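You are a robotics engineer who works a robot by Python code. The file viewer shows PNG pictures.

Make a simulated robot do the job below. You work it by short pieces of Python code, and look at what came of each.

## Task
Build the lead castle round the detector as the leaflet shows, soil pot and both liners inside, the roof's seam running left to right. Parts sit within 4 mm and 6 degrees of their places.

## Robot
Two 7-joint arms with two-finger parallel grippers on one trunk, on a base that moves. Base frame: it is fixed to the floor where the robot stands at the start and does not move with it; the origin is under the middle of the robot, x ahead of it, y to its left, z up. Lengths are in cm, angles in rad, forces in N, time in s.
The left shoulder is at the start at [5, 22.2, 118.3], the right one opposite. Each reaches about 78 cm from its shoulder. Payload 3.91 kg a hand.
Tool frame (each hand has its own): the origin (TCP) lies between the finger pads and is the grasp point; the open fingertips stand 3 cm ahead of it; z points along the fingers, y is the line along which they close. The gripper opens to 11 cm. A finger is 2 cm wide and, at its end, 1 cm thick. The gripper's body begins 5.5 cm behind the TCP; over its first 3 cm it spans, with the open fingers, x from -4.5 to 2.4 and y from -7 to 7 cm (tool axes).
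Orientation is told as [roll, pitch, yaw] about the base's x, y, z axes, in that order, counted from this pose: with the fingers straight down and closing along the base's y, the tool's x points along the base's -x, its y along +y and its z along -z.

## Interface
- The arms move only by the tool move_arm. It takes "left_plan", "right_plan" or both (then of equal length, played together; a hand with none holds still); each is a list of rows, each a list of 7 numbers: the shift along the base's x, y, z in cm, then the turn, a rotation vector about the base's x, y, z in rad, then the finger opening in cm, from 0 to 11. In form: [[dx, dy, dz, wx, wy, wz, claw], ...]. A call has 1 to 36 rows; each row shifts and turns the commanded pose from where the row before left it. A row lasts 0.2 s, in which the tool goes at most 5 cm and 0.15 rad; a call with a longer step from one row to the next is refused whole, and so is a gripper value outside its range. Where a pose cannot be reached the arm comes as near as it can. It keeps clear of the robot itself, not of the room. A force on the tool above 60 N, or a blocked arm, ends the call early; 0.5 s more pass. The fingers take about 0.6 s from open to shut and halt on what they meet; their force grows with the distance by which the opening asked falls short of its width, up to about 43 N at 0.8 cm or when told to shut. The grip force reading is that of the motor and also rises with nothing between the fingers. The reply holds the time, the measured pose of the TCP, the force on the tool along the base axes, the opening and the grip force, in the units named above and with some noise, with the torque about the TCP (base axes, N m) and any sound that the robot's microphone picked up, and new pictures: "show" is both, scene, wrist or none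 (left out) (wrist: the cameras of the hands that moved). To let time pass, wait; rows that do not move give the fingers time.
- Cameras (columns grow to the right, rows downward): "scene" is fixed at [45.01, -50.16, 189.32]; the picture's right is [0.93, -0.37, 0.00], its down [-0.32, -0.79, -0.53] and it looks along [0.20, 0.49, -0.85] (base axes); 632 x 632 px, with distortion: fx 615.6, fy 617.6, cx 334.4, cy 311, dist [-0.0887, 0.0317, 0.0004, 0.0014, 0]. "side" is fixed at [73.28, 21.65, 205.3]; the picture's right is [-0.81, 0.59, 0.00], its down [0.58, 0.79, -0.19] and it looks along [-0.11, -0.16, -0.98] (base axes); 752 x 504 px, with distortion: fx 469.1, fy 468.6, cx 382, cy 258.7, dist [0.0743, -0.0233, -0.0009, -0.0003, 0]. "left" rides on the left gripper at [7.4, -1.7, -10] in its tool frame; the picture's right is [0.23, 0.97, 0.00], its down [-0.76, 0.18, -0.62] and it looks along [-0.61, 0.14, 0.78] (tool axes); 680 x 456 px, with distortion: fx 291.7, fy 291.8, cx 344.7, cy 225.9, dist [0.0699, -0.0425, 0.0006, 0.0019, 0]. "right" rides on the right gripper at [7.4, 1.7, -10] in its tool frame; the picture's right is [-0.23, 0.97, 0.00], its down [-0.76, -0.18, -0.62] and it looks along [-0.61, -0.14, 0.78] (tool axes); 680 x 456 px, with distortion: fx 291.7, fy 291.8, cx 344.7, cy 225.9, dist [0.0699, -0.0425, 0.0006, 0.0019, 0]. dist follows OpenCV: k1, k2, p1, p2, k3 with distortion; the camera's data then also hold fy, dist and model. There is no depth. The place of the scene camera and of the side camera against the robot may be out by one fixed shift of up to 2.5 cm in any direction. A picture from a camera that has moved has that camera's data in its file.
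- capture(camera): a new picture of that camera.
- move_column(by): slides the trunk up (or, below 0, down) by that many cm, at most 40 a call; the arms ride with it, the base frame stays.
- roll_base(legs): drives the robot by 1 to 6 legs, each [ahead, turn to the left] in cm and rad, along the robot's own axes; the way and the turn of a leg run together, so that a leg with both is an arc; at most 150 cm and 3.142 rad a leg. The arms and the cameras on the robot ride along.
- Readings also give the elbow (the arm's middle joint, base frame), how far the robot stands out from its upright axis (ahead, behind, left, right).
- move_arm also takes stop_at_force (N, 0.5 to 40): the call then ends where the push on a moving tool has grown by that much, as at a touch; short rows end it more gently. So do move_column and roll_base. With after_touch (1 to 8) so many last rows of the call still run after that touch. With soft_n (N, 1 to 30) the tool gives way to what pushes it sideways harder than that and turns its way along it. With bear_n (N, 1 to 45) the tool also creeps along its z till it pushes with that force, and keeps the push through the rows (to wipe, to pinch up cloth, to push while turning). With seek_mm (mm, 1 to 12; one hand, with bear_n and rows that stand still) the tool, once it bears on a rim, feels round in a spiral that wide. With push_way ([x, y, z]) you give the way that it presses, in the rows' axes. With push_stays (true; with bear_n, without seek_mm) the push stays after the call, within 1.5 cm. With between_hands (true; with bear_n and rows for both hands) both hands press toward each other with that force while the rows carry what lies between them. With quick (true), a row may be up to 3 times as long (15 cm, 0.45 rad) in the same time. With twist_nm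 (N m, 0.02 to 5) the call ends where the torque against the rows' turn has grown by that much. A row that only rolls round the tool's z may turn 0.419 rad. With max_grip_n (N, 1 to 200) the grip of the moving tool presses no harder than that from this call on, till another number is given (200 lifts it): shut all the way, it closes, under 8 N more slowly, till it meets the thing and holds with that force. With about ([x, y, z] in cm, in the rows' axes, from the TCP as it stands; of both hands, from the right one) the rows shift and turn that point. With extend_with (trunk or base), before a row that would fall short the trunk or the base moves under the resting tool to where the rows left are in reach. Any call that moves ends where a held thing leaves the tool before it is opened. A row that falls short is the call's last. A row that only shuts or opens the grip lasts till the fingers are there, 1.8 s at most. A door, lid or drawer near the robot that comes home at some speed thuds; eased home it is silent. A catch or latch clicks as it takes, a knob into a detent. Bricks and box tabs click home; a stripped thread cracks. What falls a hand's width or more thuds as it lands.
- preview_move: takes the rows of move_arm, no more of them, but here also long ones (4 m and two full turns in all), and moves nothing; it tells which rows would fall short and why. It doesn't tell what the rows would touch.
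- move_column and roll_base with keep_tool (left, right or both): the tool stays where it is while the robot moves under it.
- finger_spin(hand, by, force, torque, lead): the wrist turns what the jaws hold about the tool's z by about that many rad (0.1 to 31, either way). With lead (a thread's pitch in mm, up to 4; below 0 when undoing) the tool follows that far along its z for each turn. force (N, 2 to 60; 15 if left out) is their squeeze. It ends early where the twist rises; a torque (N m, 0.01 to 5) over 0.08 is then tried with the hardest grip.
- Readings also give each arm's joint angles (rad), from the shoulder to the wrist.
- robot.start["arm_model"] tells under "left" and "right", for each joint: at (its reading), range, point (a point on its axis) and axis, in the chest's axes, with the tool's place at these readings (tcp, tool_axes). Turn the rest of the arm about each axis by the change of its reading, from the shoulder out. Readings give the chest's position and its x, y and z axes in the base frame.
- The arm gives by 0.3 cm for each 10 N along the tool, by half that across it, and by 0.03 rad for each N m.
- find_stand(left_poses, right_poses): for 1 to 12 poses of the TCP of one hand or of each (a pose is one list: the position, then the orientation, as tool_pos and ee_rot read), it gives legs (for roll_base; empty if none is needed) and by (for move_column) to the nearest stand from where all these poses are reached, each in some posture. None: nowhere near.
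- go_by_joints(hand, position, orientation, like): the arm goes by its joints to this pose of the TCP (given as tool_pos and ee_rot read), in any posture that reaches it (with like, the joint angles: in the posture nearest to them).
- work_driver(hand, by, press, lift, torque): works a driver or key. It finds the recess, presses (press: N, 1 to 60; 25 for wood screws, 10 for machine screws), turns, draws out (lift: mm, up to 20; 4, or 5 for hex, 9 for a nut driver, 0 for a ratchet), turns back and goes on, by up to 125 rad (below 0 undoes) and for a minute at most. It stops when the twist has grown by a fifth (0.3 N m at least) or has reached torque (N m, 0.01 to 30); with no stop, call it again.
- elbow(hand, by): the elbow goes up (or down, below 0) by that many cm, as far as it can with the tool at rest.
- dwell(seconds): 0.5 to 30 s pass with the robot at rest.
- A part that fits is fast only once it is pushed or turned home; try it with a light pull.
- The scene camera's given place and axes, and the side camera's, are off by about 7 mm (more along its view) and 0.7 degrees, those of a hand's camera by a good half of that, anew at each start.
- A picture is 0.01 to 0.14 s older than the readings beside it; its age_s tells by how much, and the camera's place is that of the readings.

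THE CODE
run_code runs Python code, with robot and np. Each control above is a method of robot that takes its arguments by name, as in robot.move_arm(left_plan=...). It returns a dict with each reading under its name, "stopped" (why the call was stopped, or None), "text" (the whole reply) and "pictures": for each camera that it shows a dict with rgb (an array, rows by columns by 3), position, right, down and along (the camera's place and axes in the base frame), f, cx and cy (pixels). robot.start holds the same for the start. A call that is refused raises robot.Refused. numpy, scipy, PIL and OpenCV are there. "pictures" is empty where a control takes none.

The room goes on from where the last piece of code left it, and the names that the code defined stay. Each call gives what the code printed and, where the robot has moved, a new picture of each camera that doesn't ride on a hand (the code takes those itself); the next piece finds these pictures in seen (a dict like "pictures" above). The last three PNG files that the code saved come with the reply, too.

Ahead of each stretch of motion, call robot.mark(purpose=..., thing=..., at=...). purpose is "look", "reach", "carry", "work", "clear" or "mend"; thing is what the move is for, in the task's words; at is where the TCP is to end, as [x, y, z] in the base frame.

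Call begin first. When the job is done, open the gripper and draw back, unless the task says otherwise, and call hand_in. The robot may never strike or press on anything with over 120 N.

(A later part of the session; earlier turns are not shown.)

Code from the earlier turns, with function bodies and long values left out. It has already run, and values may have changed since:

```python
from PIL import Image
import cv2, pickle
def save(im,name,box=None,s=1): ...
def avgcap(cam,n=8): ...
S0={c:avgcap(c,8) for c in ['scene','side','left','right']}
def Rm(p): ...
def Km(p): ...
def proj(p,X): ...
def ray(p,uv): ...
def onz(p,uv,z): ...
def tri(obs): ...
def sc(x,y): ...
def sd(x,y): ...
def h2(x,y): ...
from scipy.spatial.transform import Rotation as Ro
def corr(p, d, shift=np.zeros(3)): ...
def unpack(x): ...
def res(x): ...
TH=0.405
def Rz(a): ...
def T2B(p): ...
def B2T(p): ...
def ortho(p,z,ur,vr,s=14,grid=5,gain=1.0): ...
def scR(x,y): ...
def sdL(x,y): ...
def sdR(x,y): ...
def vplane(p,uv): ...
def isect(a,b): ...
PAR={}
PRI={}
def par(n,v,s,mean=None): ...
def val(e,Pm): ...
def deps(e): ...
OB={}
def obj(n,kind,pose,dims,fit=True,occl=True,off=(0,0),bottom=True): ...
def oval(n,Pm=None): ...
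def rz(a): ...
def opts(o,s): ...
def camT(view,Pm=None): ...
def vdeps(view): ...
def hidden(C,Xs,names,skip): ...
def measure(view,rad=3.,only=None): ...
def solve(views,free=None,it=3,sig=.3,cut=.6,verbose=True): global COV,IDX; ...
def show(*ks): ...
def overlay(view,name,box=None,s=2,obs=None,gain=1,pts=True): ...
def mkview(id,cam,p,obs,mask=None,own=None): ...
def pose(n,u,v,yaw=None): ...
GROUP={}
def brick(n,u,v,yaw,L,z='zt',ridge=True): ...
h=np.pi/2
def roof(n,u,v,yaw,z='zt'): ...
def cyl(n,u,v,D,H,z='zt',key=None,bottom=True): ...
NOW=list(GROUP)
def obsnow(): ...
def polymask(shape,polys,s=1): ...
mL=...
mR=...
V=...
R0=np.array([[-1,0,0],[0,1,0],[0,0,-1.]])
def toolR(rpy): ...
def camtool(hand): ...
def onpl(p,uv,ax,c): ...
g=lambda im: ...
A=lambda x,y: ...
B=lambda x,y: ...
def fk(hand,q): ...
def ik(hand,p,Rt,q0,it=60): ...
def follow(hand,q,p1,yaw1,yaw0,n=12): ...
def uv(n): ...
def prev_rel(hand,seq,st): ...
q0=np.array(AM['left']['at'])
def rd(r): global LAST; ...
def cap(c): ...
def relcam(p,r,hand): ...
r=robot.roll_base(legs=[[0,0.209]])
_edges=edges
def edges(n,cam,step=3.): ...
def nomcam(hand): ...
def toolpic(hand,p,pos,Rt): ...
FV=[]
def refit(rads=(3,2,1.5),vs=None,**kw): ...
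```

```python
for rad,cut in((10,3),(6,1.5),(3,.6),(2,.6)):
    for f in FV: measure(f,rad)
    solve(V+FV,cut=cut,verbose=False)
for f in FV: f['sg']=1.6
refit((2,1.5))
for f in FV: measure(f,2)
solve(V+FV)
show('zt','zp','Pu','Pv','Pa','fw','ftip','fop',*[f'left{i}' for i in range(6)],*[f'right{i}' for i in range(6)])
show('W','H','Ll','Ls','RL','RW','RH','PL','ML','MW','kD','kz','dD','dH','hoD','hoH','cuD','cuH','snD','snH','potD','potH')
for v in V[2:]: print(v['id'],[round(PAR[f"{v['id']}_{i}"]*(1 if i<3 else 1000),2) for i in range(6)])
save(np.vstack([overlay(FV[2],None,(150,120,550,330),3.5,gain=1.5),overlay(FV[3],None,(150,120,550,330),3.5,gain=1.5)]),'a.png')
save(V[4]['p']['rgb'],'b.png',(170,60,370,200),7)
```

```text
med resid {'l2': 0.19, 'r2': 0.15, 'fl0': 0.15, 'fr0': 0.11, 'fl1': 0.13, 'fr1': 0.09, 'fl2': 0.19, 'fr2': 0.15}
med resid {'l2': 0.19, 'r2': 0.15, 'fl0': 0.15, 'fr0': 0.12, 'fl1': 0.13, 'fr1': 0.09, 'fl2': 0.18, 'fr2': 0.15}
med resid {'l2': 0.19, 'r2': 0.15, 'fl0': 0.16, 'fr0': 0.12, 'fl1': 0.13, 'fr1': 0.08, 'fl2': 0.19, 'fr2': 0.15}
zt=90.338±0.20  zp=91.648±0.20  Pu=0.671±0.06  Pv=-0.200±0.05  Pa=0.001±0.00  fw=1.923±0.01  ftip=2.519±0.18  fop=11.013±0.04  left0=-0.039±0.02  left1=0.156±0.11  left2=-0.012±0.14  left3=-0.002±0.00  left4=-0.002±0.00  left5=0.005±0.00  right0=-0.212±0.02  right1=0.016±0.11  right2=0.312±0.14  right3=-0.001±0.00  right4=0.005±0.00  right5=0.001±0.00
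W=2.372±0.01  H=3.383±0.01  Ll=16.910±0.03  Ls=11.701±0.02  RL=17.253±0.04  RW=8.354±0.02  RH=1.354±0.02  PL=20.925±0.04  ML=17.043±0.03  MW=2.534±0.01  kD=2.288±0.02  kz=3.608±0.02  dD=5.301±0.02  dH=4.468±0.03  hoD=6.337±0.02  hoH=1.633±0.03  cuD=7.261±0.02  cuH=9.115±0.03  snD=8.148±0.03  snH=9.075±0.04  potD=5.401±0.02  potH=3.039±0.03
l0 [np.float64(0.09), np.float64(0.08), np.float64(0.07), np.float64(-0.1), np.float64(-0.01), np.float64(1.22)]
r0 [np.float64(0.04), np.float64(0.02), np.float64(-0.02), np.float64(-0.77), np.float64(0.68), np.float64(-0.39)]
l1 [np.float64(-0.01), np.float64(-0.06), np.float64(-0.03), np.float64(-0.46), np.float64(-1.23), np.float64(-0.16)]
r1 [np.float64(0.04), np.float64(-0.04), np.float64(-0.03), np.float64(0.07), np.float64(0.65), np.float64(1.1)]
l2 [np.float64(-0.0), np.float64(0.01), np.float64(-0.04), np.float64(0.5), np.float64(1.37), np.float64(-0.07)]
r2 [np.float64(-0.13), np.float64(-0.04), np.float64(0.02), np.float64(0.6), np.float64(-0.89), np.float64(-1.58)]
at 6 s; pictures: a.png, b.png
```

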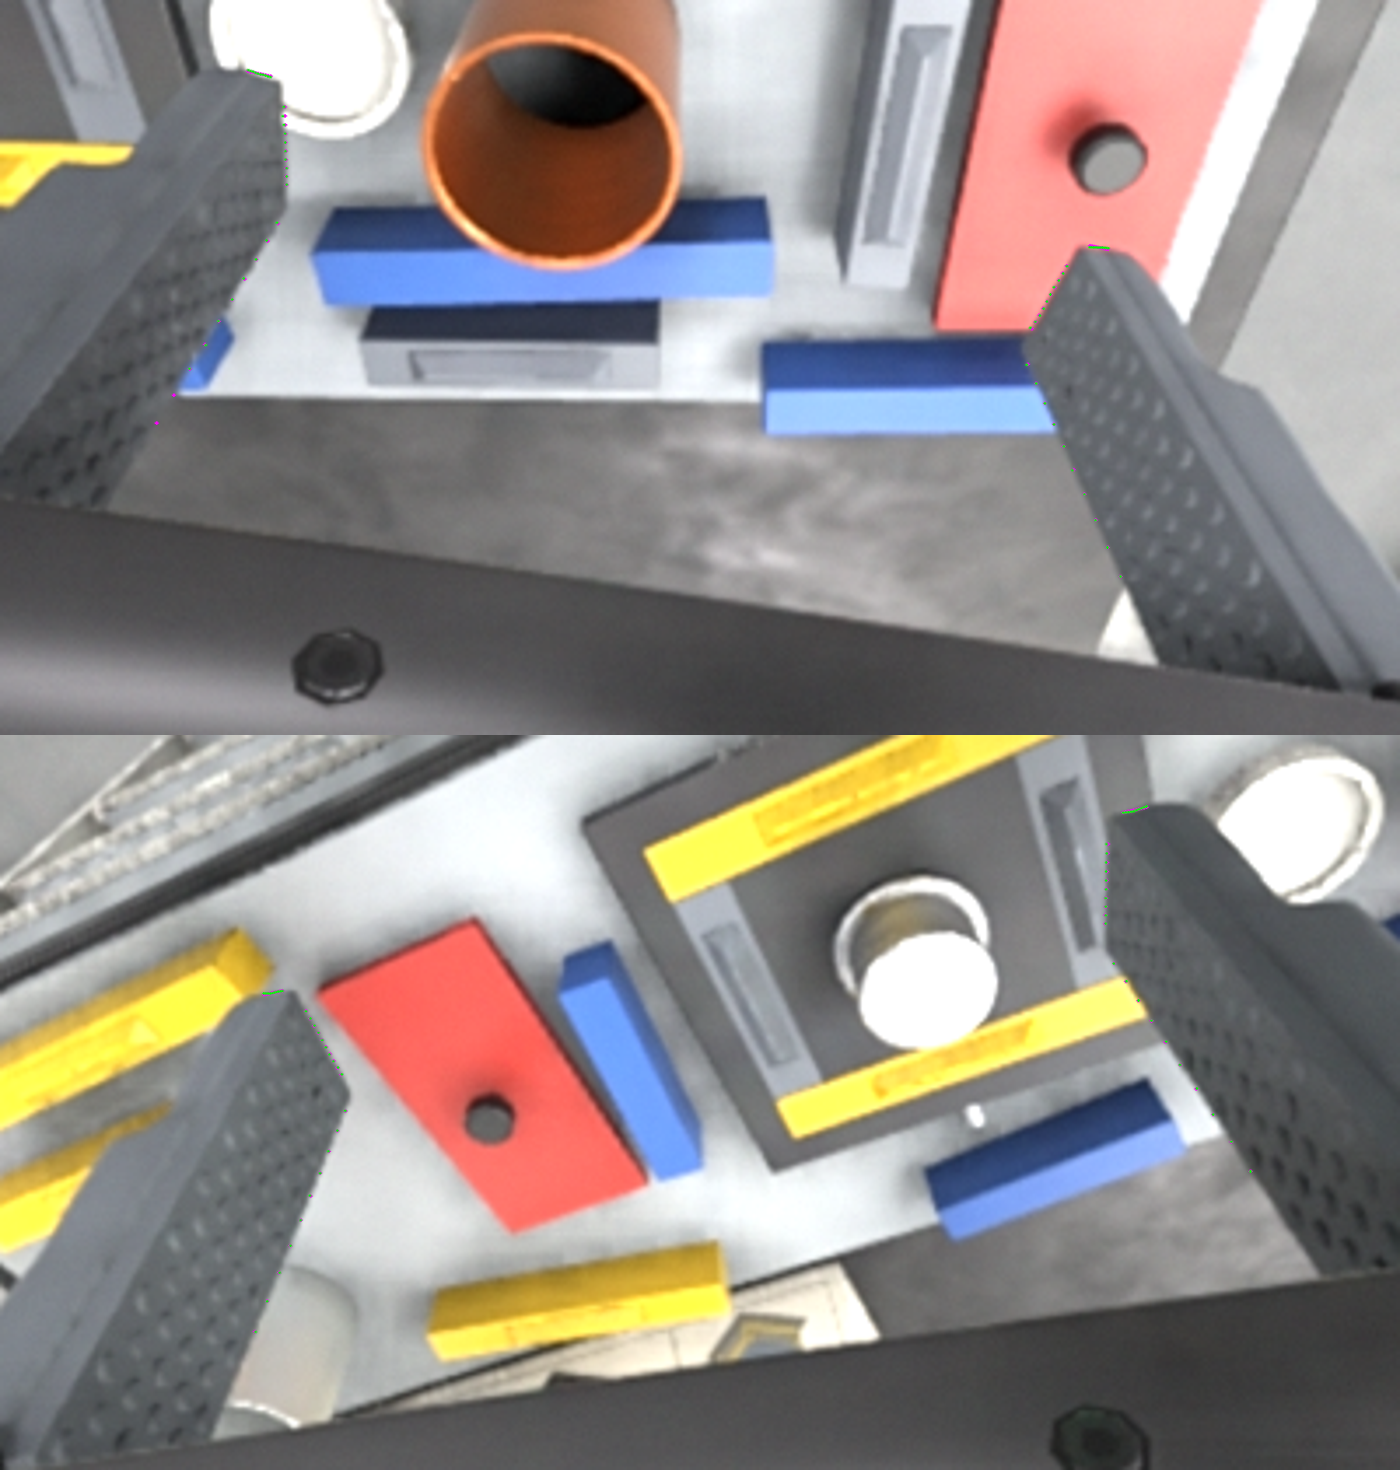

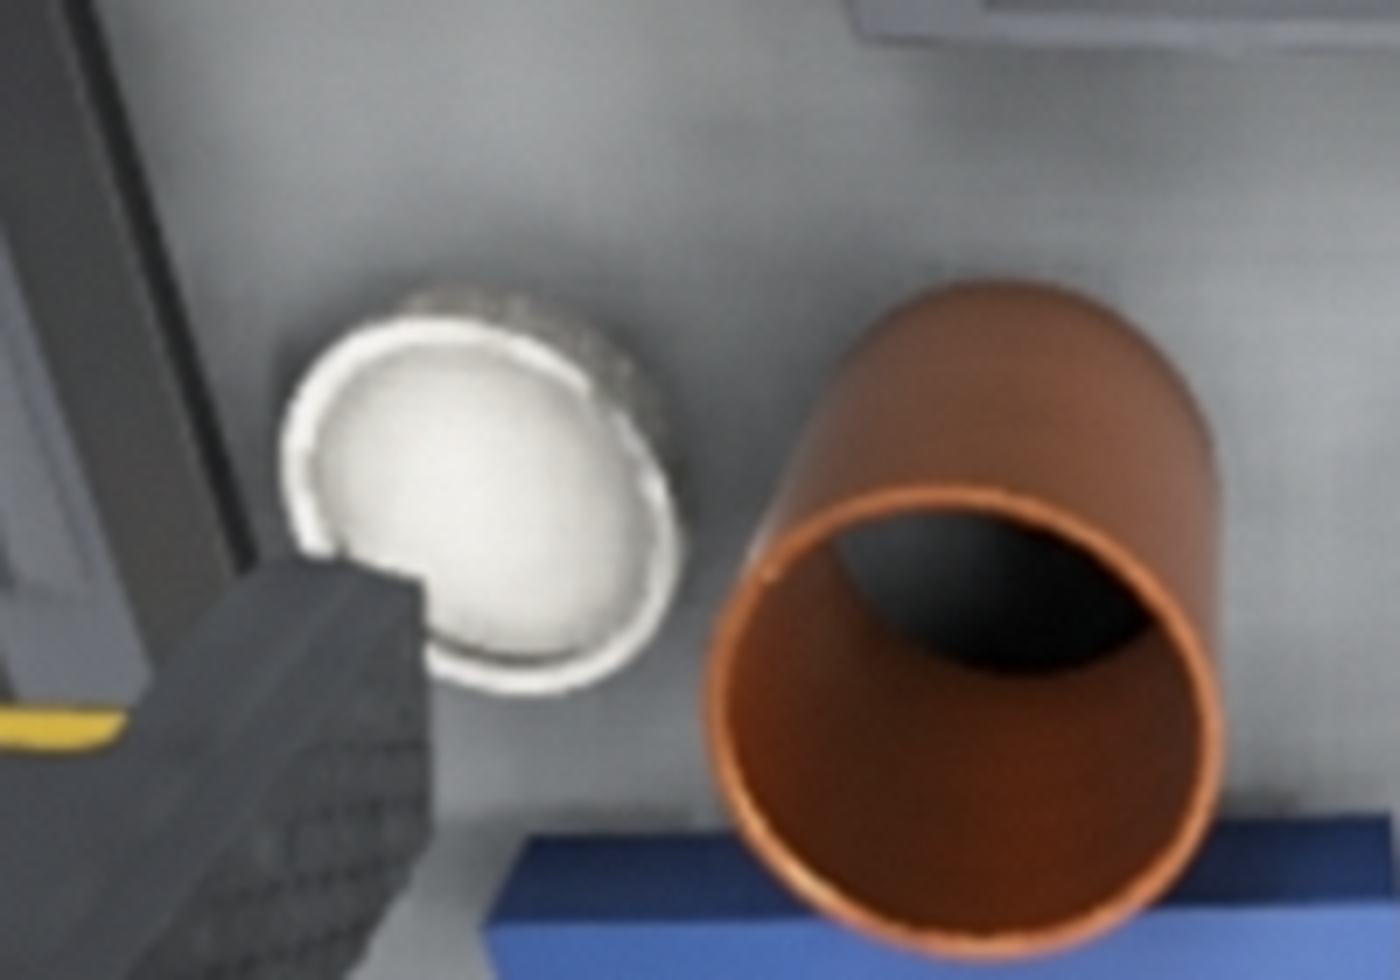

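```python
EST={}; GRIP={'left':11.,'right':11.}
def setest(r):
    for hd in('left','right'):
        e=r[hd+'_ee_rot']; Rt=Rz(-TH)@Ro.from_euler('xyz',e).as_matrix()
        y=np.arctan2(Rt[1,0],Rt[0,0]); 
        if hd in EST: y=y+2*np.pi*np.round((EST[hd]['yaw']-y)/(2*np.pi))
        EST[hd]=dict(p=B2T(r[hd+'_tool_pos']),yaw=y,tilt=Ro.from_matrix(Rt@rz(-y)).as_rotvec())
setest(LAST)
def dense(hand,wps,rad=4):
    # wps: (u,v,z,yaw,grip[,radius]); returns dense 5-vectors with rounded corners
    e=EST[hand]; P_=[np.r_[e['p'],e['yaw'],GRIP[hand]]]+[np.array(w[:5],float) for w in wps]; rs=[0]+[(w[5] if len(w)>5 else rad) for w in wps]
    out=[P_[0]]; ln=lambda a,b:max(np.linalg.norm((a-b)[:3]),abs((a-b)[3])*10,1e-6)
    for i in range(1,len(P_)):
        if i==len(P_)-1: a=b=P_[i]
        else:
            f0=min(rs[i]/ln(P_[i],P_[i-1]),.5 if i>1 else .85); f1=min(rs[i]/ln(P_[i],P_[i+1]),.5 if i<len(P_)-2 else .85)
            a=P_[i]+(P_[i-1]-P_[i])*f0; b=P_[i]+(P_[i+1]-P_[i])*f1
        s=out[-1]
        for t in np.linspace(0,1,41)[1:]: out.append(s+(a-s)*t)
        if i<len(P_)-1:
            for t in np.linspace(0,1,21)[1:]: out.append((1-t)**2*a+2*t*(1-t)*P_[i]+t*t*b)
    return np.array(out)
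def timed(D,v=4.2,w=.135,n=None,ease=2.5):
    d=np.diff(D,axis=0); c=np.r_[0,np.cumsum(np.maximum(np.maximum(np.linalg.norm(d[:,:3],axis=1)/v,np.abs(d[:,3])/w),np.abs(d[:,4])/3.)+1e-9)]
    n=n or max(2,int(np.ceil(c[-1]+min(ease,c[-1]+.5))))
    k=np.arange(n)+.5; sp_=np.minimum(1,np.minimum(k,n-k)/ease); s=np.r_[0,np.cumsum(sp_)]/sp_.sum()*c[-1]
    return np.stack([np.interp(s,c,D[:,j]) for j in range(5)],1)
def torows(hand,A,tilt=(0,0,0)):
    n=len(A)-1; t0=EST[hand]['tilt']; k=np.minimum(1,np.arange(n+1)/max(1,min(n,6)*.7))
    Rs=[Ro.from_rotvec(t0+(np.array(tilt)-t0)*k[i]).as_matrix()@rz(A[i,3]) for i in range(n+1)]
    return [[*map(float,Rz(TH)@(A[i+1,:3]-A[i,:3])),*map(float,Rz(TH)@Ro.from_matrix(Rs[i+1]@Rs[i].T).as_rotvec()),float(np.clip(A[i+1,4],0,11))] for i in range(n)]
def plan(hand,wps,delay=0,tilt=(0,0,0),rad=4,**kw):
    A=timed(dense(hand,wps,rad),**kw); rows=torows(hand,A,tilt)
    return dict(hand=hand,A=A,rows=[[0.]*6+[GRIP[hand]]]*delay+rows)
def hold(pl,n,grip=None):
    g=pl['rows'][-1][6] if grip is None else grip
    pl['rows']=pl['rows']+[[0.]*6+[g]]*n; return pl
def run(*pls,check=True,quiet=False,**kw):
    n=max(len(p['rows']) for p in pls); assert n<=36,n
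    args={p['hand']+'_plan':p['rows']+[[0.]*6+[p['rows'][-1][6]]]*(n-len(p['rows'])) for p in pls}
    if check:
        pv=robot.preview_move(**args)
        if not pv.get('every row is in reach'): print('PREVIEW:',pv['text']); raise RuntimeError('short')
    r=robot.move_arm(**args,**kw)
    old={hd:dict(EST[hd]) for hd in EST}
    for p in pls: GRIP[p['hand']]=p['rows'][-1][6]; EST[p['hand']]['yaw']=p['A'][-1,3]
    setest(r)
    for hd in EST:
        if hd not in[p['hand'] for p in pls] and np.linalg.norm(old[hd]['p']-EST[hd]['p'])<.3: EST[hd]['p']=.6*old[hd]['p']+.4*EST[hd]['p']
    if not quiet: rd(r)
    ex=[l for l in r['text'].split('\n') if not any(l.startswith(s) for s in('t:','left_','right_','trunk','robot x','stands','chest'))]
    if ex: print('  >',ex)
    return r
def camtoolc(hand):
    c,Rc=nomcam(hand); q=dict(S0[hand]); q['position']=c; q['right'],q['down'],q['along']=Rc
    return corr(q,np.array([PAR[f'{hand}{i}'] for i in range(6)]))
BODY={'left':[(0,700),(55,685),(205,510),(1160,635),(1290,825),(1360,890),(1360,912),(0,912)],'right':[(0,912),(100,860),(205,670),(1245,525),(1360,680),(1360,912)]}
def gmask(hand,w):
    q=camtoolc(hand); polys=[np.array(BODY[hand])/2]
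    for s in(1,-1):
        for xs,ys,zs in(((-1,1),(0,.95),(-.2,2.6)),((-1,1),(0,1.45),(-5.5,.2)),((-1.6,1.6),(.1,1.7),(-6.5,-4.9))):
            pp=proj(q,np.array([[x,s*(w/2+y),z] for x in xs for y in ys for z in zs])); polys.append(cv2.convexHull(pp.astype('float32'))[:,0])
    return polymask((456,680),polys)
NV=[10]
def look(hand,extra=(),add=True,rads=(4,2.5,1.5)):
    p=cap(hand); NV[0]+=1
    v=mkview(f'{hand[0]}{NV[0]}',hand,p,obsnow()+list(extra),gmask(hand,LAST[hand+'_grip_width']))
    for i in range(3): PRI[f"{v['id']}_{i}"]=(0,.07)
    if add: V.append(v)
    return v
def tcp_of(v):
    c=camT(v); q=camtoolc(v['cam']); Rt=Rm(c).T@Rm(q); return c['position']-Rt@q['position'],Rt
st=np.r_[B2T(LAST['chest position'])]; print(st)
tgt=np.r_[uv('ho'),110.]
qn,e=ik('left',tgt-st,rz(-h)@R0,[1.3,.6,-1.2,1.7,1.6,-1.7,-.4],200); print(qn,e)
for s in np.linspace(0,1,7):
    x,R,P_,_=fk('left',q0+(qn-q0)*s); print((x+st),P_[3]+st)
```

```text
[-43.47   5.29 118.2 ]
[ 1.57  0.43 -1.21  1.56  1.57 -1.93 -0.45] 6.520576681860272e-06
[ -8.55  35.25 115.53] [-32.04  52.04 133.92]
[ -8.9   42.8  114.34] [-36.73  55.95 127.07]
[ -8.04  44.72 109.96] [-36.55  57.28 118.78]
[ -4.8   40.68 105.88] [-31.58  55.9  112.14]
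[ -0.81  32.43 104.72] [-23.66  51.96 109.64]
[  1.85  22.92 106.52] [-15.74  45.89 112.21]
[  2.78  14.83 110.  ] [-10.66  38.31 118.92]
at 6 s; pictures: none, as the robot has not moved
```

```python
def mark(purpose,thing,p): robot.mark(purpose=purpose,thing=thing,at=T2B(p[:3]).round(1).tolist())
mark('reach','pot holder for the detector',np.r_[uv('ho'),93.1])
r=robot.go_by_joints(hand='left',position=T2B(tgt).tolist(),orientation=[0,0,TH-h],like=qn.tolist())
EST['left']['yaw']=-h; setest(r); rd(r)
v=look('left'); refit(vs=[v],rads=(4,2.5,1.5))
show('zt','zp','Pu','Pv','Pa','ftip','hou','hov','hoD','hoH'); print(tcp_of(v)[0],tgt)
overlay(v,'a.png',s=2)
```

```text
t 10.6 stopped: None | base [16.11, 0.44, 0.409] chest [16.25, 0.43, 118.18]
  l [  2.77  14.98 110.04] rpy [0.0, 0.0, -1.569] F [0.5, 0.3, 0.0] T [0.02, 0.0, 0.0] w 11.0 0.2 el [-11.  39. 120.] q [1.61, 0.44, -1.27, 1.56, 1.6, -1.89, -0.45]
  r [-15.59   2.93 121.16] rpy [0.001, 0.0, 0.001] F [-0.1, -0.4, 0.8] T [0.03, -0.01, -0.03] w 10.99 0.0 el [-10. -22. 127.] q [1.84, 0.24, -1.05, 1.9, -1.09, 2.0, -1.3]
med resid {'r2': 0.15, 'l11': 0.18, 'fl0': 0.16, 'fr0': 0.12, 'fl1': 0.13, 'fr1': 0.08, 'fl2': 0.2, 'fr2': 0.15}
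med resid {'r2': 0.15, 'l11': 0.17, 'fl0': 0.16, 'fr0': 0.12, 'fl1': 0.13, 'fr1': 0.08, 'fl2': 0.2, 'fr2': 0.15}
med resid {'r2': 0.15, 'l11': 0.18, 'fl0': 0.16, 'fr0': 0.12, 'fl1': 0.13, 'fr1': 0.08, 'fl2': 0.2, 'fr2': 0.15}
zt=90.397±0.19  zp=91.707±0.19  Pu=0.619±0.05  Pv=-0.185±0.04  Pa=0.001±0.00  ftip=2.529±0.18  hou=2.727±0.05  hov=14.829±0.03  hoD=6.332±0.02  hoH=1.629±0.03
[  2.8   14.89 110.04] [  2.78  14.83 110.  ]
at 11 s; pictures: scene, side, a.png
```

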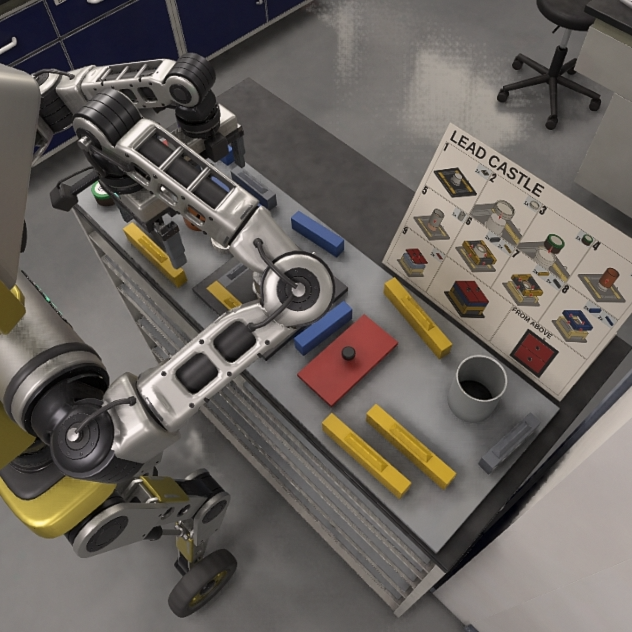

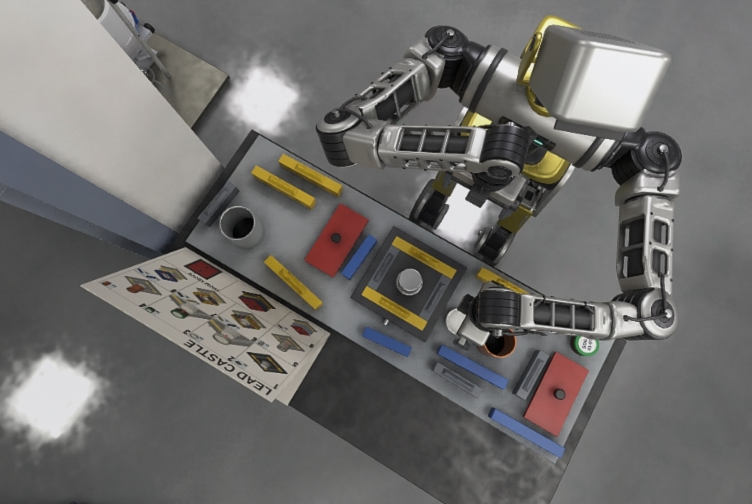

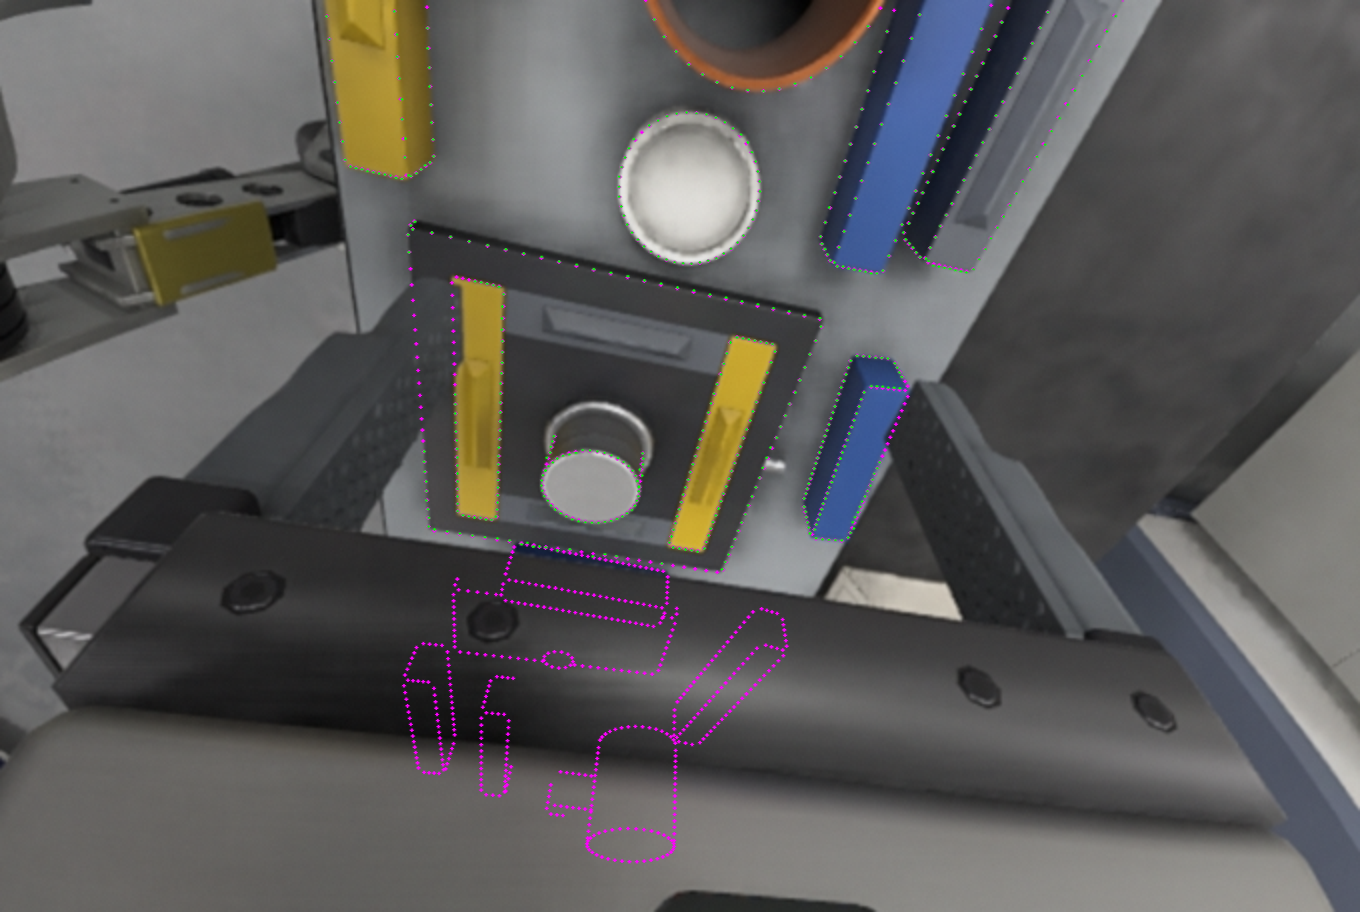

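```python
def useview(v,w=.7):
    p,Rt=tcp_of(v); e=EST[v['cam']]; e['p']=w*p+(1-w)*e['p']
def ZG(c): return PAR['zt']+PAR['ftip']+c   # TCP height with the fingertips c above the mat
useview(v)
hp=uv('ho')
pl=plan('left',[(*hp,100,-h,7.7),(*hp,ZG(.3),-h,7.7)],v=2.2,ease=3.5)
pr=plan('right',[(-3,-22,116,-.9,11),(5,-39,109,-h,11)],rad=12)
r=run(pl,pr)
v=look('left'); v2=look('right'); refit(vs=[v,v2],rads=(4,2.5,1.5))
show('zt','zp','Pu','Pv','Pa','ftip','hou','hov','hoD','hoH','snu','snv','snD','snH'); print(tcp_of(v)[0],tcp_of(v2)[0])
overlay(v,'a.png',s=2);overlay(v2,'b.png',s=2)
```

```text
PREVIEW: every row is in reach
Traceback (most recent call last):
  File "code21", line 9, in <module>
    r=run(pl,pr)
  File "code19", line 44, in run
    if not pv.get('every row is in reach'): print('PREVIEW:',pv['text']); raise RuntimeError('short')
                                                                          ^^^^^^^^^^^^^^^^^^^^^^^^^^^
RuntimeError: short
at 11 s; pictures: scene, side
```

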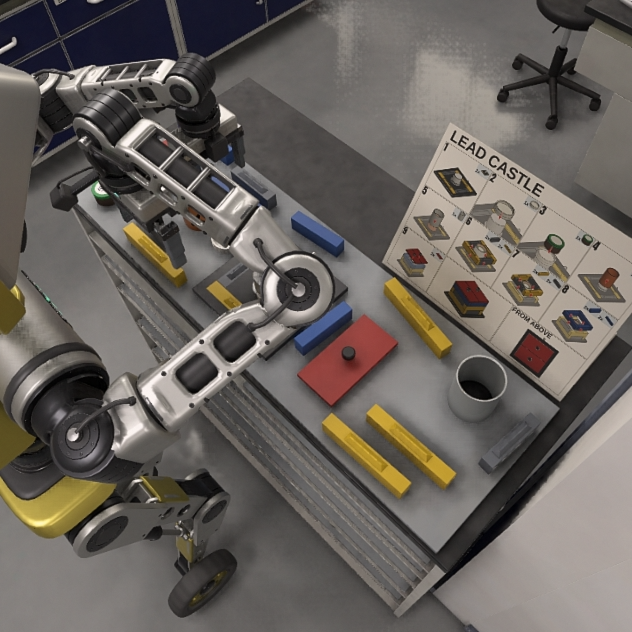

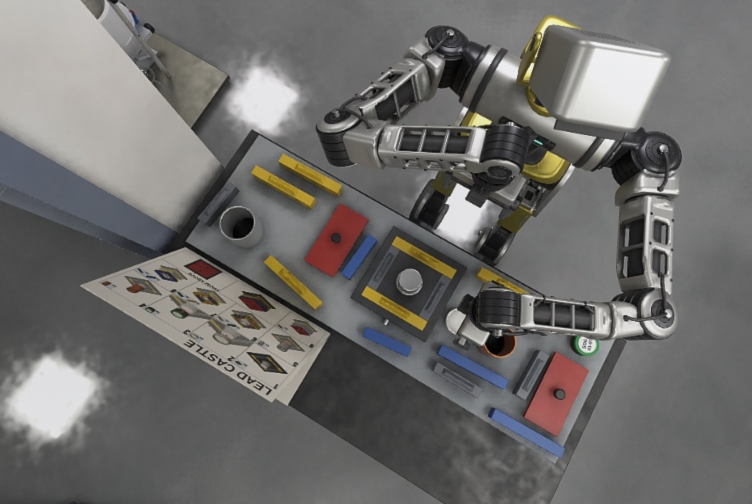

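```python
def run(*pls,check=True,quiet=False,**kw):
    n=max(len(p['rows']) for p in pls); assert n<=36,n
    args={p['hand']+'_plan':p['rows']+[[0.]*6+[p['rows'][-1][6]]]*(n-len(p['rows'])) for p in pls}
    if check:
        pv=robot.preview_move(**args)
        if pv['text'].strip()!='every row is in reach': print('PREVIEW:',pv['text']); raise RuntimeError('short')
    r=robot.move_arm(**args,**kw)
    old={hd:dict(EST[hd]) for hd in EST}
    for p in pls: GRIP[p['hand']]=p['rows'][-1][6]; EST[p['hand']]['yaw']=p['A'][-1,3]
    setest(r)
    for hd in EST:
        if hd not in[p['hand'] for p in pls] and np.linalg.norm(old[hd]['p']-EST[hd]['p'])<.3: EST[hd]['p']=.6*old[hd]['p']+.4*EST[hd]['p']
    global LAST; LAST=r
    if not quiet: rd(r,[p['hand'] for p in pls])
    ex=[l for l in r['text'].split('\n') if not any(l.startswith(s) for s in('t:','left_','right_','trunk','robot x','stands','chest'))]
    if ex: print('  >',ex)
    return r
def rd(r,hands=('left','right')):
    for hd in hands:
        e=r[hd+'_ee_rot']
        print(r['t'],hd[0],B2T(r[hd+'_tool_pos']),'rpy',np.round([e[0],e[1],e[2]-TH],3).tolist(),'F',(np.array(r[hd+'_ft_force'])@Rz(TH)).round(1),'T',(np.array(r[hd+'_torque'])@Rz(TH)).round(2),'w',r[hd+'_grip_width'],r[hd+'_grasp_force'],'el',B2T(r[hd+'_elbow']).round(0),'q',np.round(r[hd+'_joint angles'],1).tolist(),'cz',r['chest position'][2])
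def refit(rads=(4,2.5,1.5),vs=None,**kw):
    for rad in rads:
        for v in (vs or V): measure(v,rad)
        solve(V+FV,verbose=False,it=2,**kw)
    print('resid',{v['id']:round(float(v.get('rms',0)),2) for v in (vs or V)})
r=run(pl,pr)
v=look('left'); v2=look('right'); refit(vs=[v,v2])
show('zt','zp','Pu','Pv','Pa','ftip','hou','hov','hoD','hoH','snu','snv','snD','snH'); print(tcp_of(v)[0],tcp_of(v2)[0])
overlay(v,'a.png',s=2);overlay(v2,'b.png',s=1.5)
```

```text
14.1 l [ 2.79 14.73 93.15] rpy [-0.001, 0.006, -1.571] F [ 0.2 -0.3  0.6] T [ 0.02 -0.01 -0.02] w 7.71 0.1 el [-12.  39. 114.] q [1.4, 0.5, -1.5, 1.6, 1.4, -1.5, -0.5] cz 118.24
14.1 r [  4.76 -38.94 108.96] rpy [0.0, -0.002, -1.572] F [0.4 0.4 0.4] T [-0.02  0.01 -0.02] w 10.99 0.0 el [-23. -43. 122.] q [1.8, 1.1, -1.6, 1.3, -1.5, 1.8, -1.4] cz 118.24
  > ["left joints allow a turn about the tool's z of: [2.443, -3.491]", "right joints allow a turn about the tool's z of: [4.363, -1.571]", 'stops so far: 1']
resid {'l12': 0.3, 'r13': 0.16}
zt=90.360±0.18  zp=91.667±0.18  Pu=0.633±0.03  Pv=-0.223±0.03  Pa=0.001±0.00  ftip=2.533±0.18  hou=2.728±0.04  hov=14.817±0.03  hoD=6.338±0.02  hoH=1.644±0.02  snu=9.939±0.05  snv=-41.218±0.06  snD=8.124±0.02  snH=9.079±0.03
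[ 2.82 14.71 93.21] [  4.89 -38.96 108.9 ]
at 14 s; pictures: scene, side, a.png, b.png
```

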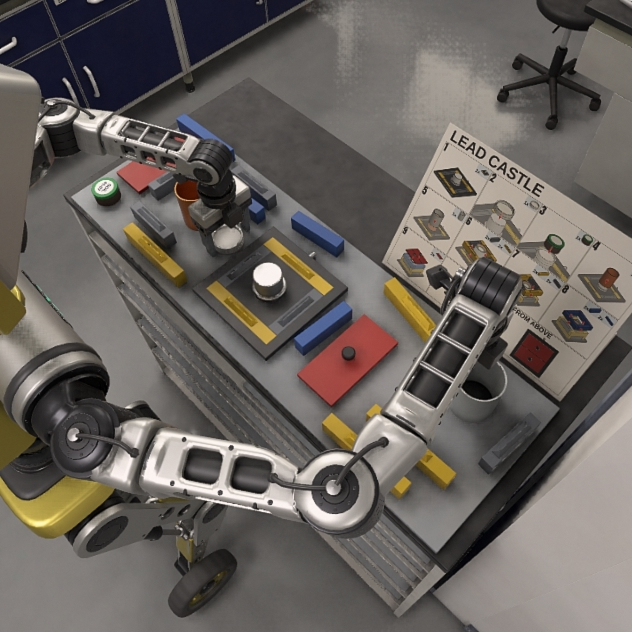

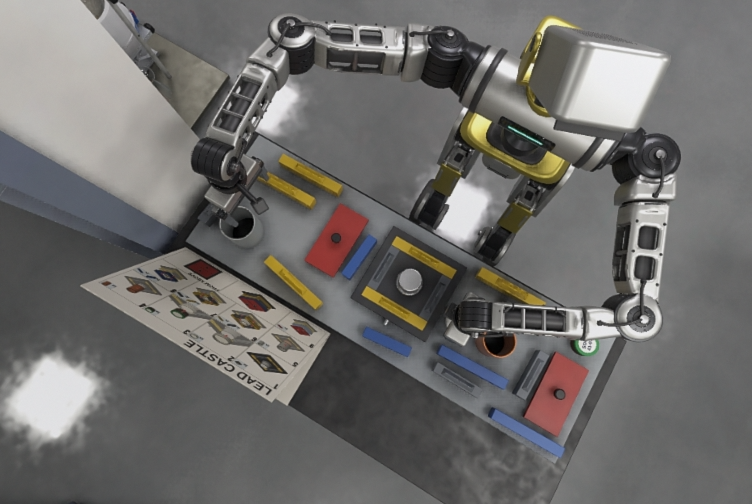

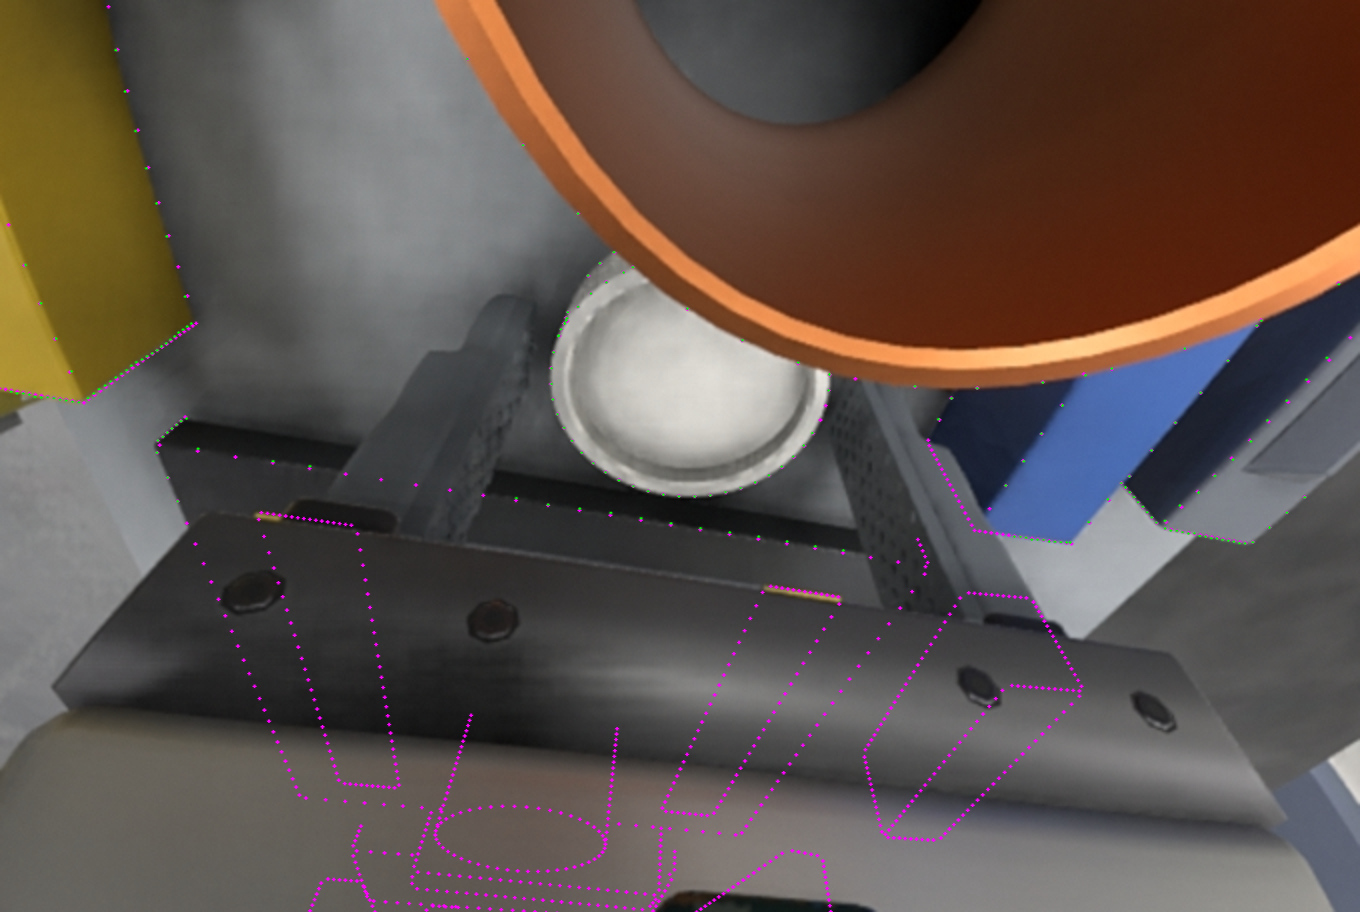

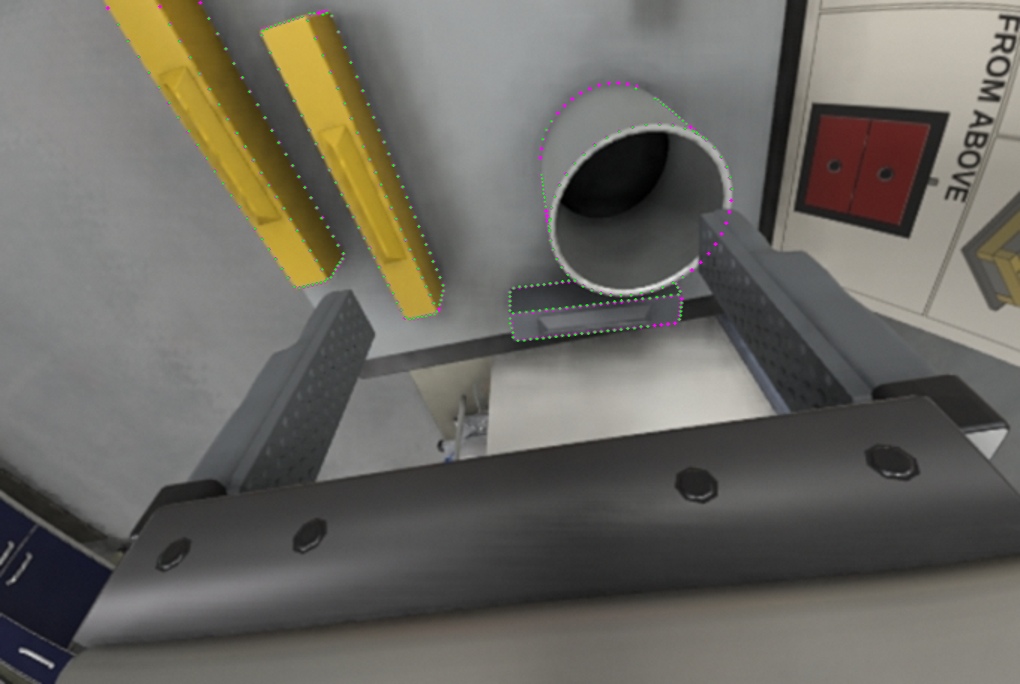

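```python
def stay(hand,n,grip):
    e=EST[hand]; return dict(hand=hand,A=np.array([np.r_[e['p'],e['yaw'],grip]]),rows=[[0.]*6+[grip]]*n)
HELD={}
def take(hand,n,v):
    # note the thing's place in the tool (level tool frame: T axes at yaw 0)
    p,Rt=tcp_of(v); Rl=Rt@R0.T; y=np.arctan2(Rl[1,0],Rl[0,0]); o=oval(n)
    d=rz(-y)@(o[:3]-p); k='h'+n; a=(o[3]-y+h)%np.pi-h
    print('in hand',d,round(a,3))
    par(k+'u',d[0],.3);par(k+'v',0,.1);par(k+'z',300+d[2],.1);par(k+'a',0,.03)
    grp=[]
    for m in GROUP[n]:
        e=list(OB[m]['e']); dz=oval(m)[2]-o[2]
        obj('h'+m,OB[m]['kind'],[k+'u',k+'v',{k+'z':1,'1':dz},k+'a' if OB[m]['kind']=='box' else 0],e[4:7],fit=OB[m]['fit'],bottom=OB[m]['bottom']); grp.append('h'+m)
    GROUP[k]=grp; HELD[hand]=n; NOW.remove(n)
def heldoff(hand):
    k='h'+HELD[hand]; return np.array([PAR[k+'u'],PAR[k+'v'],PAR[k+'z']-300]),PAR[k+'a']
def lookheld(hand,rads=(4,2.5,1.5),hrads=(6,3,1.5)):
    n=HELD[hand]; k='h'+n; v=look(hand)
    f=mkview('f'+v['id'],hand,toolpic(hand,v['p'],T2B([0,0,300]),Rz(TH)@R0),GROUP[k],mask=v['mask'],own=False)
    for rad in hrads:
        measure(f,rad); solve([f],free=lambda s:s in(k+'u',k+'v',k+'z',k+'a'),verbose=False)
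    show(k+'u',k+'v',k+'z',k+'a')
    # mask the held thing in the room view
    cam=camT(f); m=v['mask'].astype('uint8')
    for g in GROUP[k]:
        o=oval(g); a=np.linspace(0,2*np.pi,24)
        s=np.array([[.5*np.cos(t),.5*np.sin(t),z] for t in a for z in(0,1)]) if OB[g]['kind']=='cyl' else np.array([[x,y,z] for x in np.linspace(-.5,.5,9) for y in(-.5,.5) for z in(0,1)])
        Xs=opts(o,s); Y=(Xs-cam['position'])@Rm(cam).T; Xs=Xs[(Y[:,2]>.5)&(np.hypot(Y[:,0],Y[:,1])<1.6*Y[:,2])]
        if len(Xs)>2: m|=polymask((456,680),[cv2.convexHull(proj(cam,Xs).astype('float32'))[:,0]])
    v['mask']=m>0; refit(vs=[v],rads=rads)
    p,Rt=tcp_of(v); d,a=heldoff(hand); Rl=Rt@R0.T
    print('tcp',p,'thing at',p+Rl@d,'yaw %.3f'%(np.arctan2(Rl[1,0],Rl[0,0])+a),'res %.2f'%f.get('rms',0))
    return v,f
def both(v,f,name='a.png',box=None,s=2):
    I=overlay(v,None,box,s,pts=False); J=overlay(f,None,box,s); base=overlay(f,None,box,s,obs=['fl'])
    m=(J!=base).any(2); I[m]=J[m]; Image.fromarray(I).save(name)
useview(v); useview(v2)
take('left','ho',v)
r=run(stay('left',1,0),max_grip_n=14)
mark('carry','pot holder onto the detector',[PAR['Pu'],PAR['Pv'],98.2])
d,_=heldoff('left'); c=uv('P')-(rz(-h)@d)[:2]; zdet=PAR['zp']+PAR['dH']
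r=run(plan('left',[(*EST['left']['p'][:2],101.8,-h,0),(*c,101.8,-h,0,2.5),(*c,zdet+1.0-d[2],-h,0)],v=3))
v,f=lookheld('left'); show('Pu','Pv','dD','dH'); both(v,f)
```

```text
in hand [-0.11 -0.09 -2.85] -1.57
15.4 l [ 2.78 14.73 93.17] rpy [0.004, 0.0, -1.571] F [ 0.5 -0.2 -0.5] T [-0.01  0.01  0.02] w 6.25 12.3 el [-12.  40. 114.] q [1.4, 0.5, -1.5, 1.6, 1.4, -1.5, -0.5] cz 118.23
  > ["left joints allow a turn about the tool's z of: [2.443, -3.491]", 'stops so far: 1']
18.0 l [ 0.57 -0.33 99.86] rpy [-0.008, -0.002, -1.572] F [-0.8  0.6  0.4] T [0.   0.   0.05] w 6.25 12.8 el [ -9.  27. 118.] q [1.5, 0.0, -1.5, 1.4, 1.5, -1.6, -0.3] cz 118.44
  > ["left joints allow a turn about the tool's z of: [2.618, -3.316]", 'stops so far: 1']
hhou=-0.117±0.01  hhov=0.010±0.01  hhoz=297.139±0.03  hhoa=0.000
resid {'l14': 0.16}
tcp [  0.68  -0.42 100.03] thing at [ 0.66 -0.31 97.17] yaw -1.571 res 0.18
Pu=0.614±0.03  Pv=-0.226±0.03  dD=5.308±0.01  dH=4.481±0.02
at 18 s; pictures: scene, side, a.png
```

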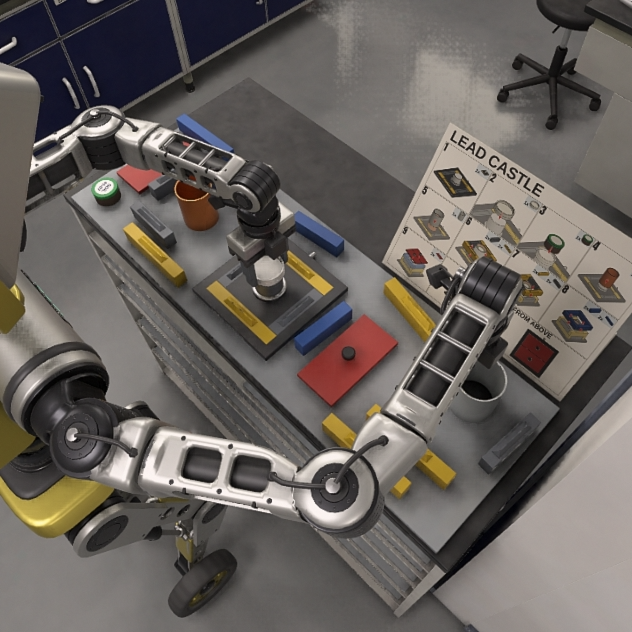

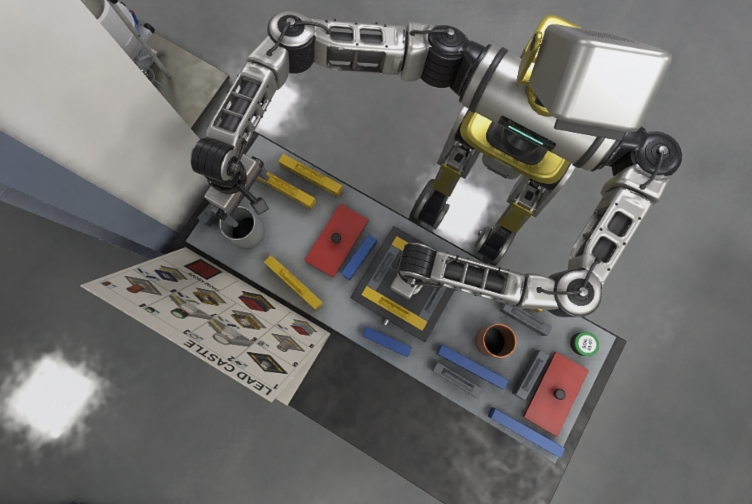

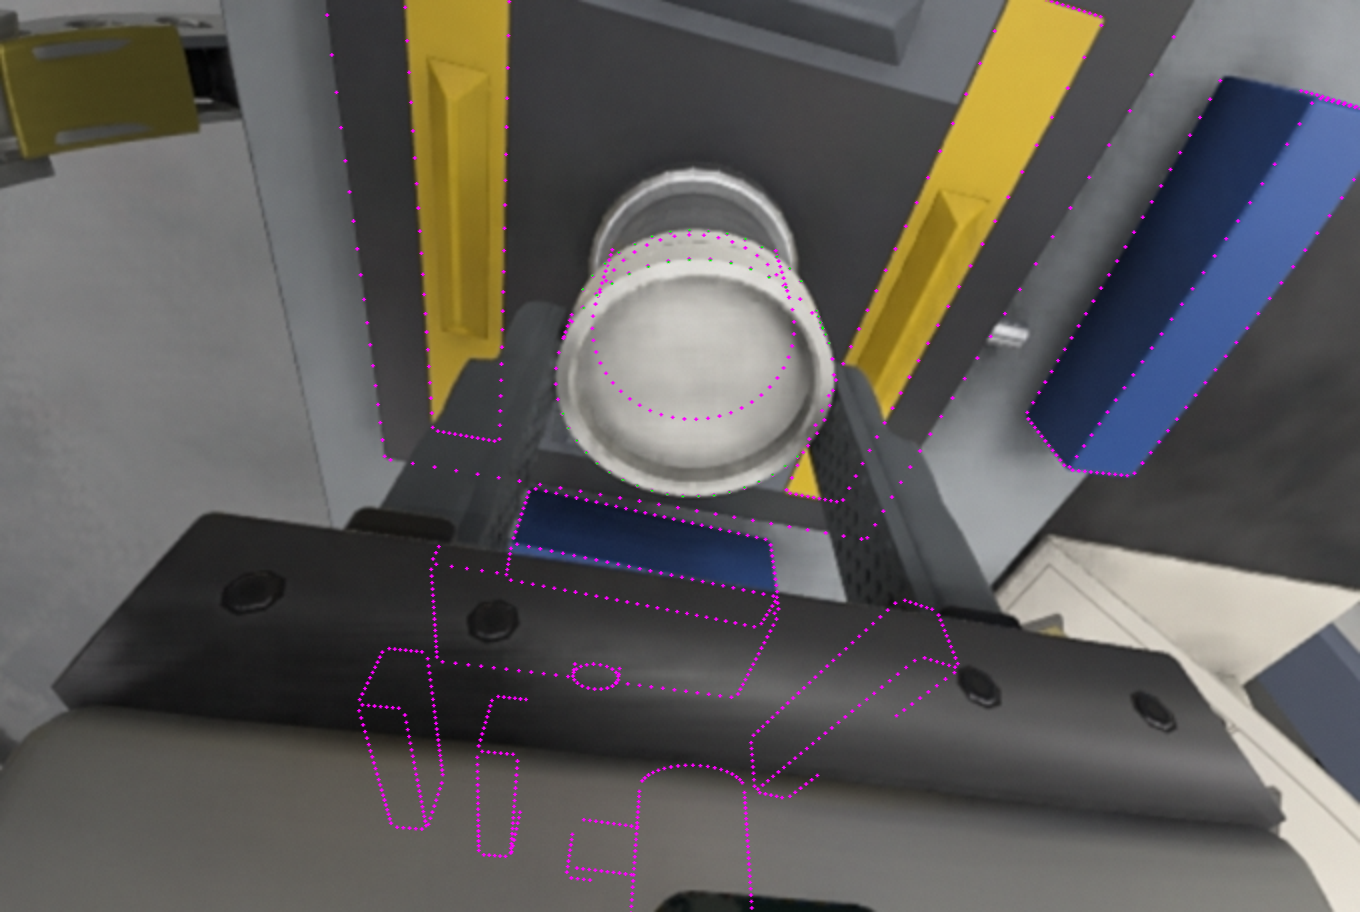

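```python
CT={'left':np.array([0,.004,0]),'right':np.zeros(3)}
def torows(hand,A,tilt=(0,0,0)):
    n=len(A)-1; t0=CT[hand]; k=np.minimum(1,np.arange(n+1)/max(1,min(n,6)*.7))
    Rs=[Ro.from_rotvec(t0+(np.array(tilt)-t0)*k[i]).as_matrix()@rz(A[i,3]) for i in range(n+1)]
    return [[*map(float,Rz(TH)@(A[i+1,:3]-A[i,:3])),*map(float,Rz(TH)@Ro.from_matrix(Rs[i+1]@Rs[i].T).as_rotvec()),float(np.clip(A[i+1,4],0,11))] for i in range(n)]
def plan(hand,wps,delay=0,tilt=(0,0,0),rad=4,**kw):
    A=timed(dense(hand,wps,rad),**kw); rows=torows(hand,A,tilt)
    return dict(hand=hand,A=A,tilt=np.array(tilt,float),rows=[[0.]*6+[GRIP[hand]]]*delay+rows)
_run=run
def run(*pls,**kw):
    r=_run(*pls,**kw)
    for p in pls:
        if 'tilt' in p: CT[p['hand']]=p['tilt']
    if r['stopped']:
        print('STOPPED',r['stopped'])
        for p in pls: CT[p['hand']]=EST[p['hand']]['tilt'].copy()
    return r
def lower(hand,xy,yaw,z1,z2,fast=.7,slow=.18,tilt=(0,0,0),still=0):
    # sideways correction is done by z1, then slowly on to z2
    e=EST[hand]; a=np.r_[e['p'],e['yaw'],GRIP[hand]]; b=np.r_[xy,z1,yaw,GRIP[hand]]
    n1=max(2,int(np.ceil((a[2]-z1)/fast))); n2=max(1,int(np.ceil((z1-z2)/slow)))
    A=[a]
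    for i in range(1,n1+1):
        q=a+(b-a)*min(1,i/max(1,n1*.6)); q[2]=a[2]+(z1-a[2])*i/n1; A.append(q)
    for i in range(1,n2+1): q=b.copy(); q[2]=z1+(z2-z1)*i/n2; A.append(q)
    A=np.array(A+[A[-1]]*still); return dict(hand=hand,A=A,tilt=np.array(tilt,float),rows=torows(hand,A,tilt))
useview(v,1.0)
d,_=heldoff('left'); c=uv('P')-(rz(-h)@d)[:2]; zdet=PAR['zp']+PAR['dH']
r=run(lower('left',c,-h,zdet+.2-d[2],zdet-1.3-d[2],fast=.4),stop_at_force=4)
v,f=lookheld('left'); both(v,f); print('skirt depth',zdet-(tcp_of(v)[0][2]+heldoff('left')[0][2]))
```

```text
20.6 l [ 0.51 -0.3  98.54] rpy [0.003, 0.001, -1.57] F [ 1.  -0.1  0.4] T [ 0.03 -0.01  0.03] w 6.25 12.7 el [ -9.  27. 117.] q [1.5, 0.1, -1.5, 1.4, 1.5, -1.6, -0.3] cz 118.44
  > ["left joints allow a turn about the tool's z of: [2.618, -3.316]", 'stops so far: 1', "stopped in row 10 (left hand): the force on the tool changed by as much as was asked; the commanded pose now lies on the row's line, as far along as the tool got"]
STOPPED stopped in row 10 (left hand): the force on the tool changed by as much as was asked; the commanded pose now lies on the row's line, as far along as the tool got
hhou=-0.124±0.01  hhov=0.010±0.01  hhoz=297.148±0.03  hhoa=0.000
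resid {'l15': 0.14}
tcp [ 0.58 -0.27 98.52] thing at [ 0.6  -0.15 95.67] yaw -1.572 res 0.18
skirt depth 0.489336976322889
at 21 s; pictures: scene, side, a.png
```

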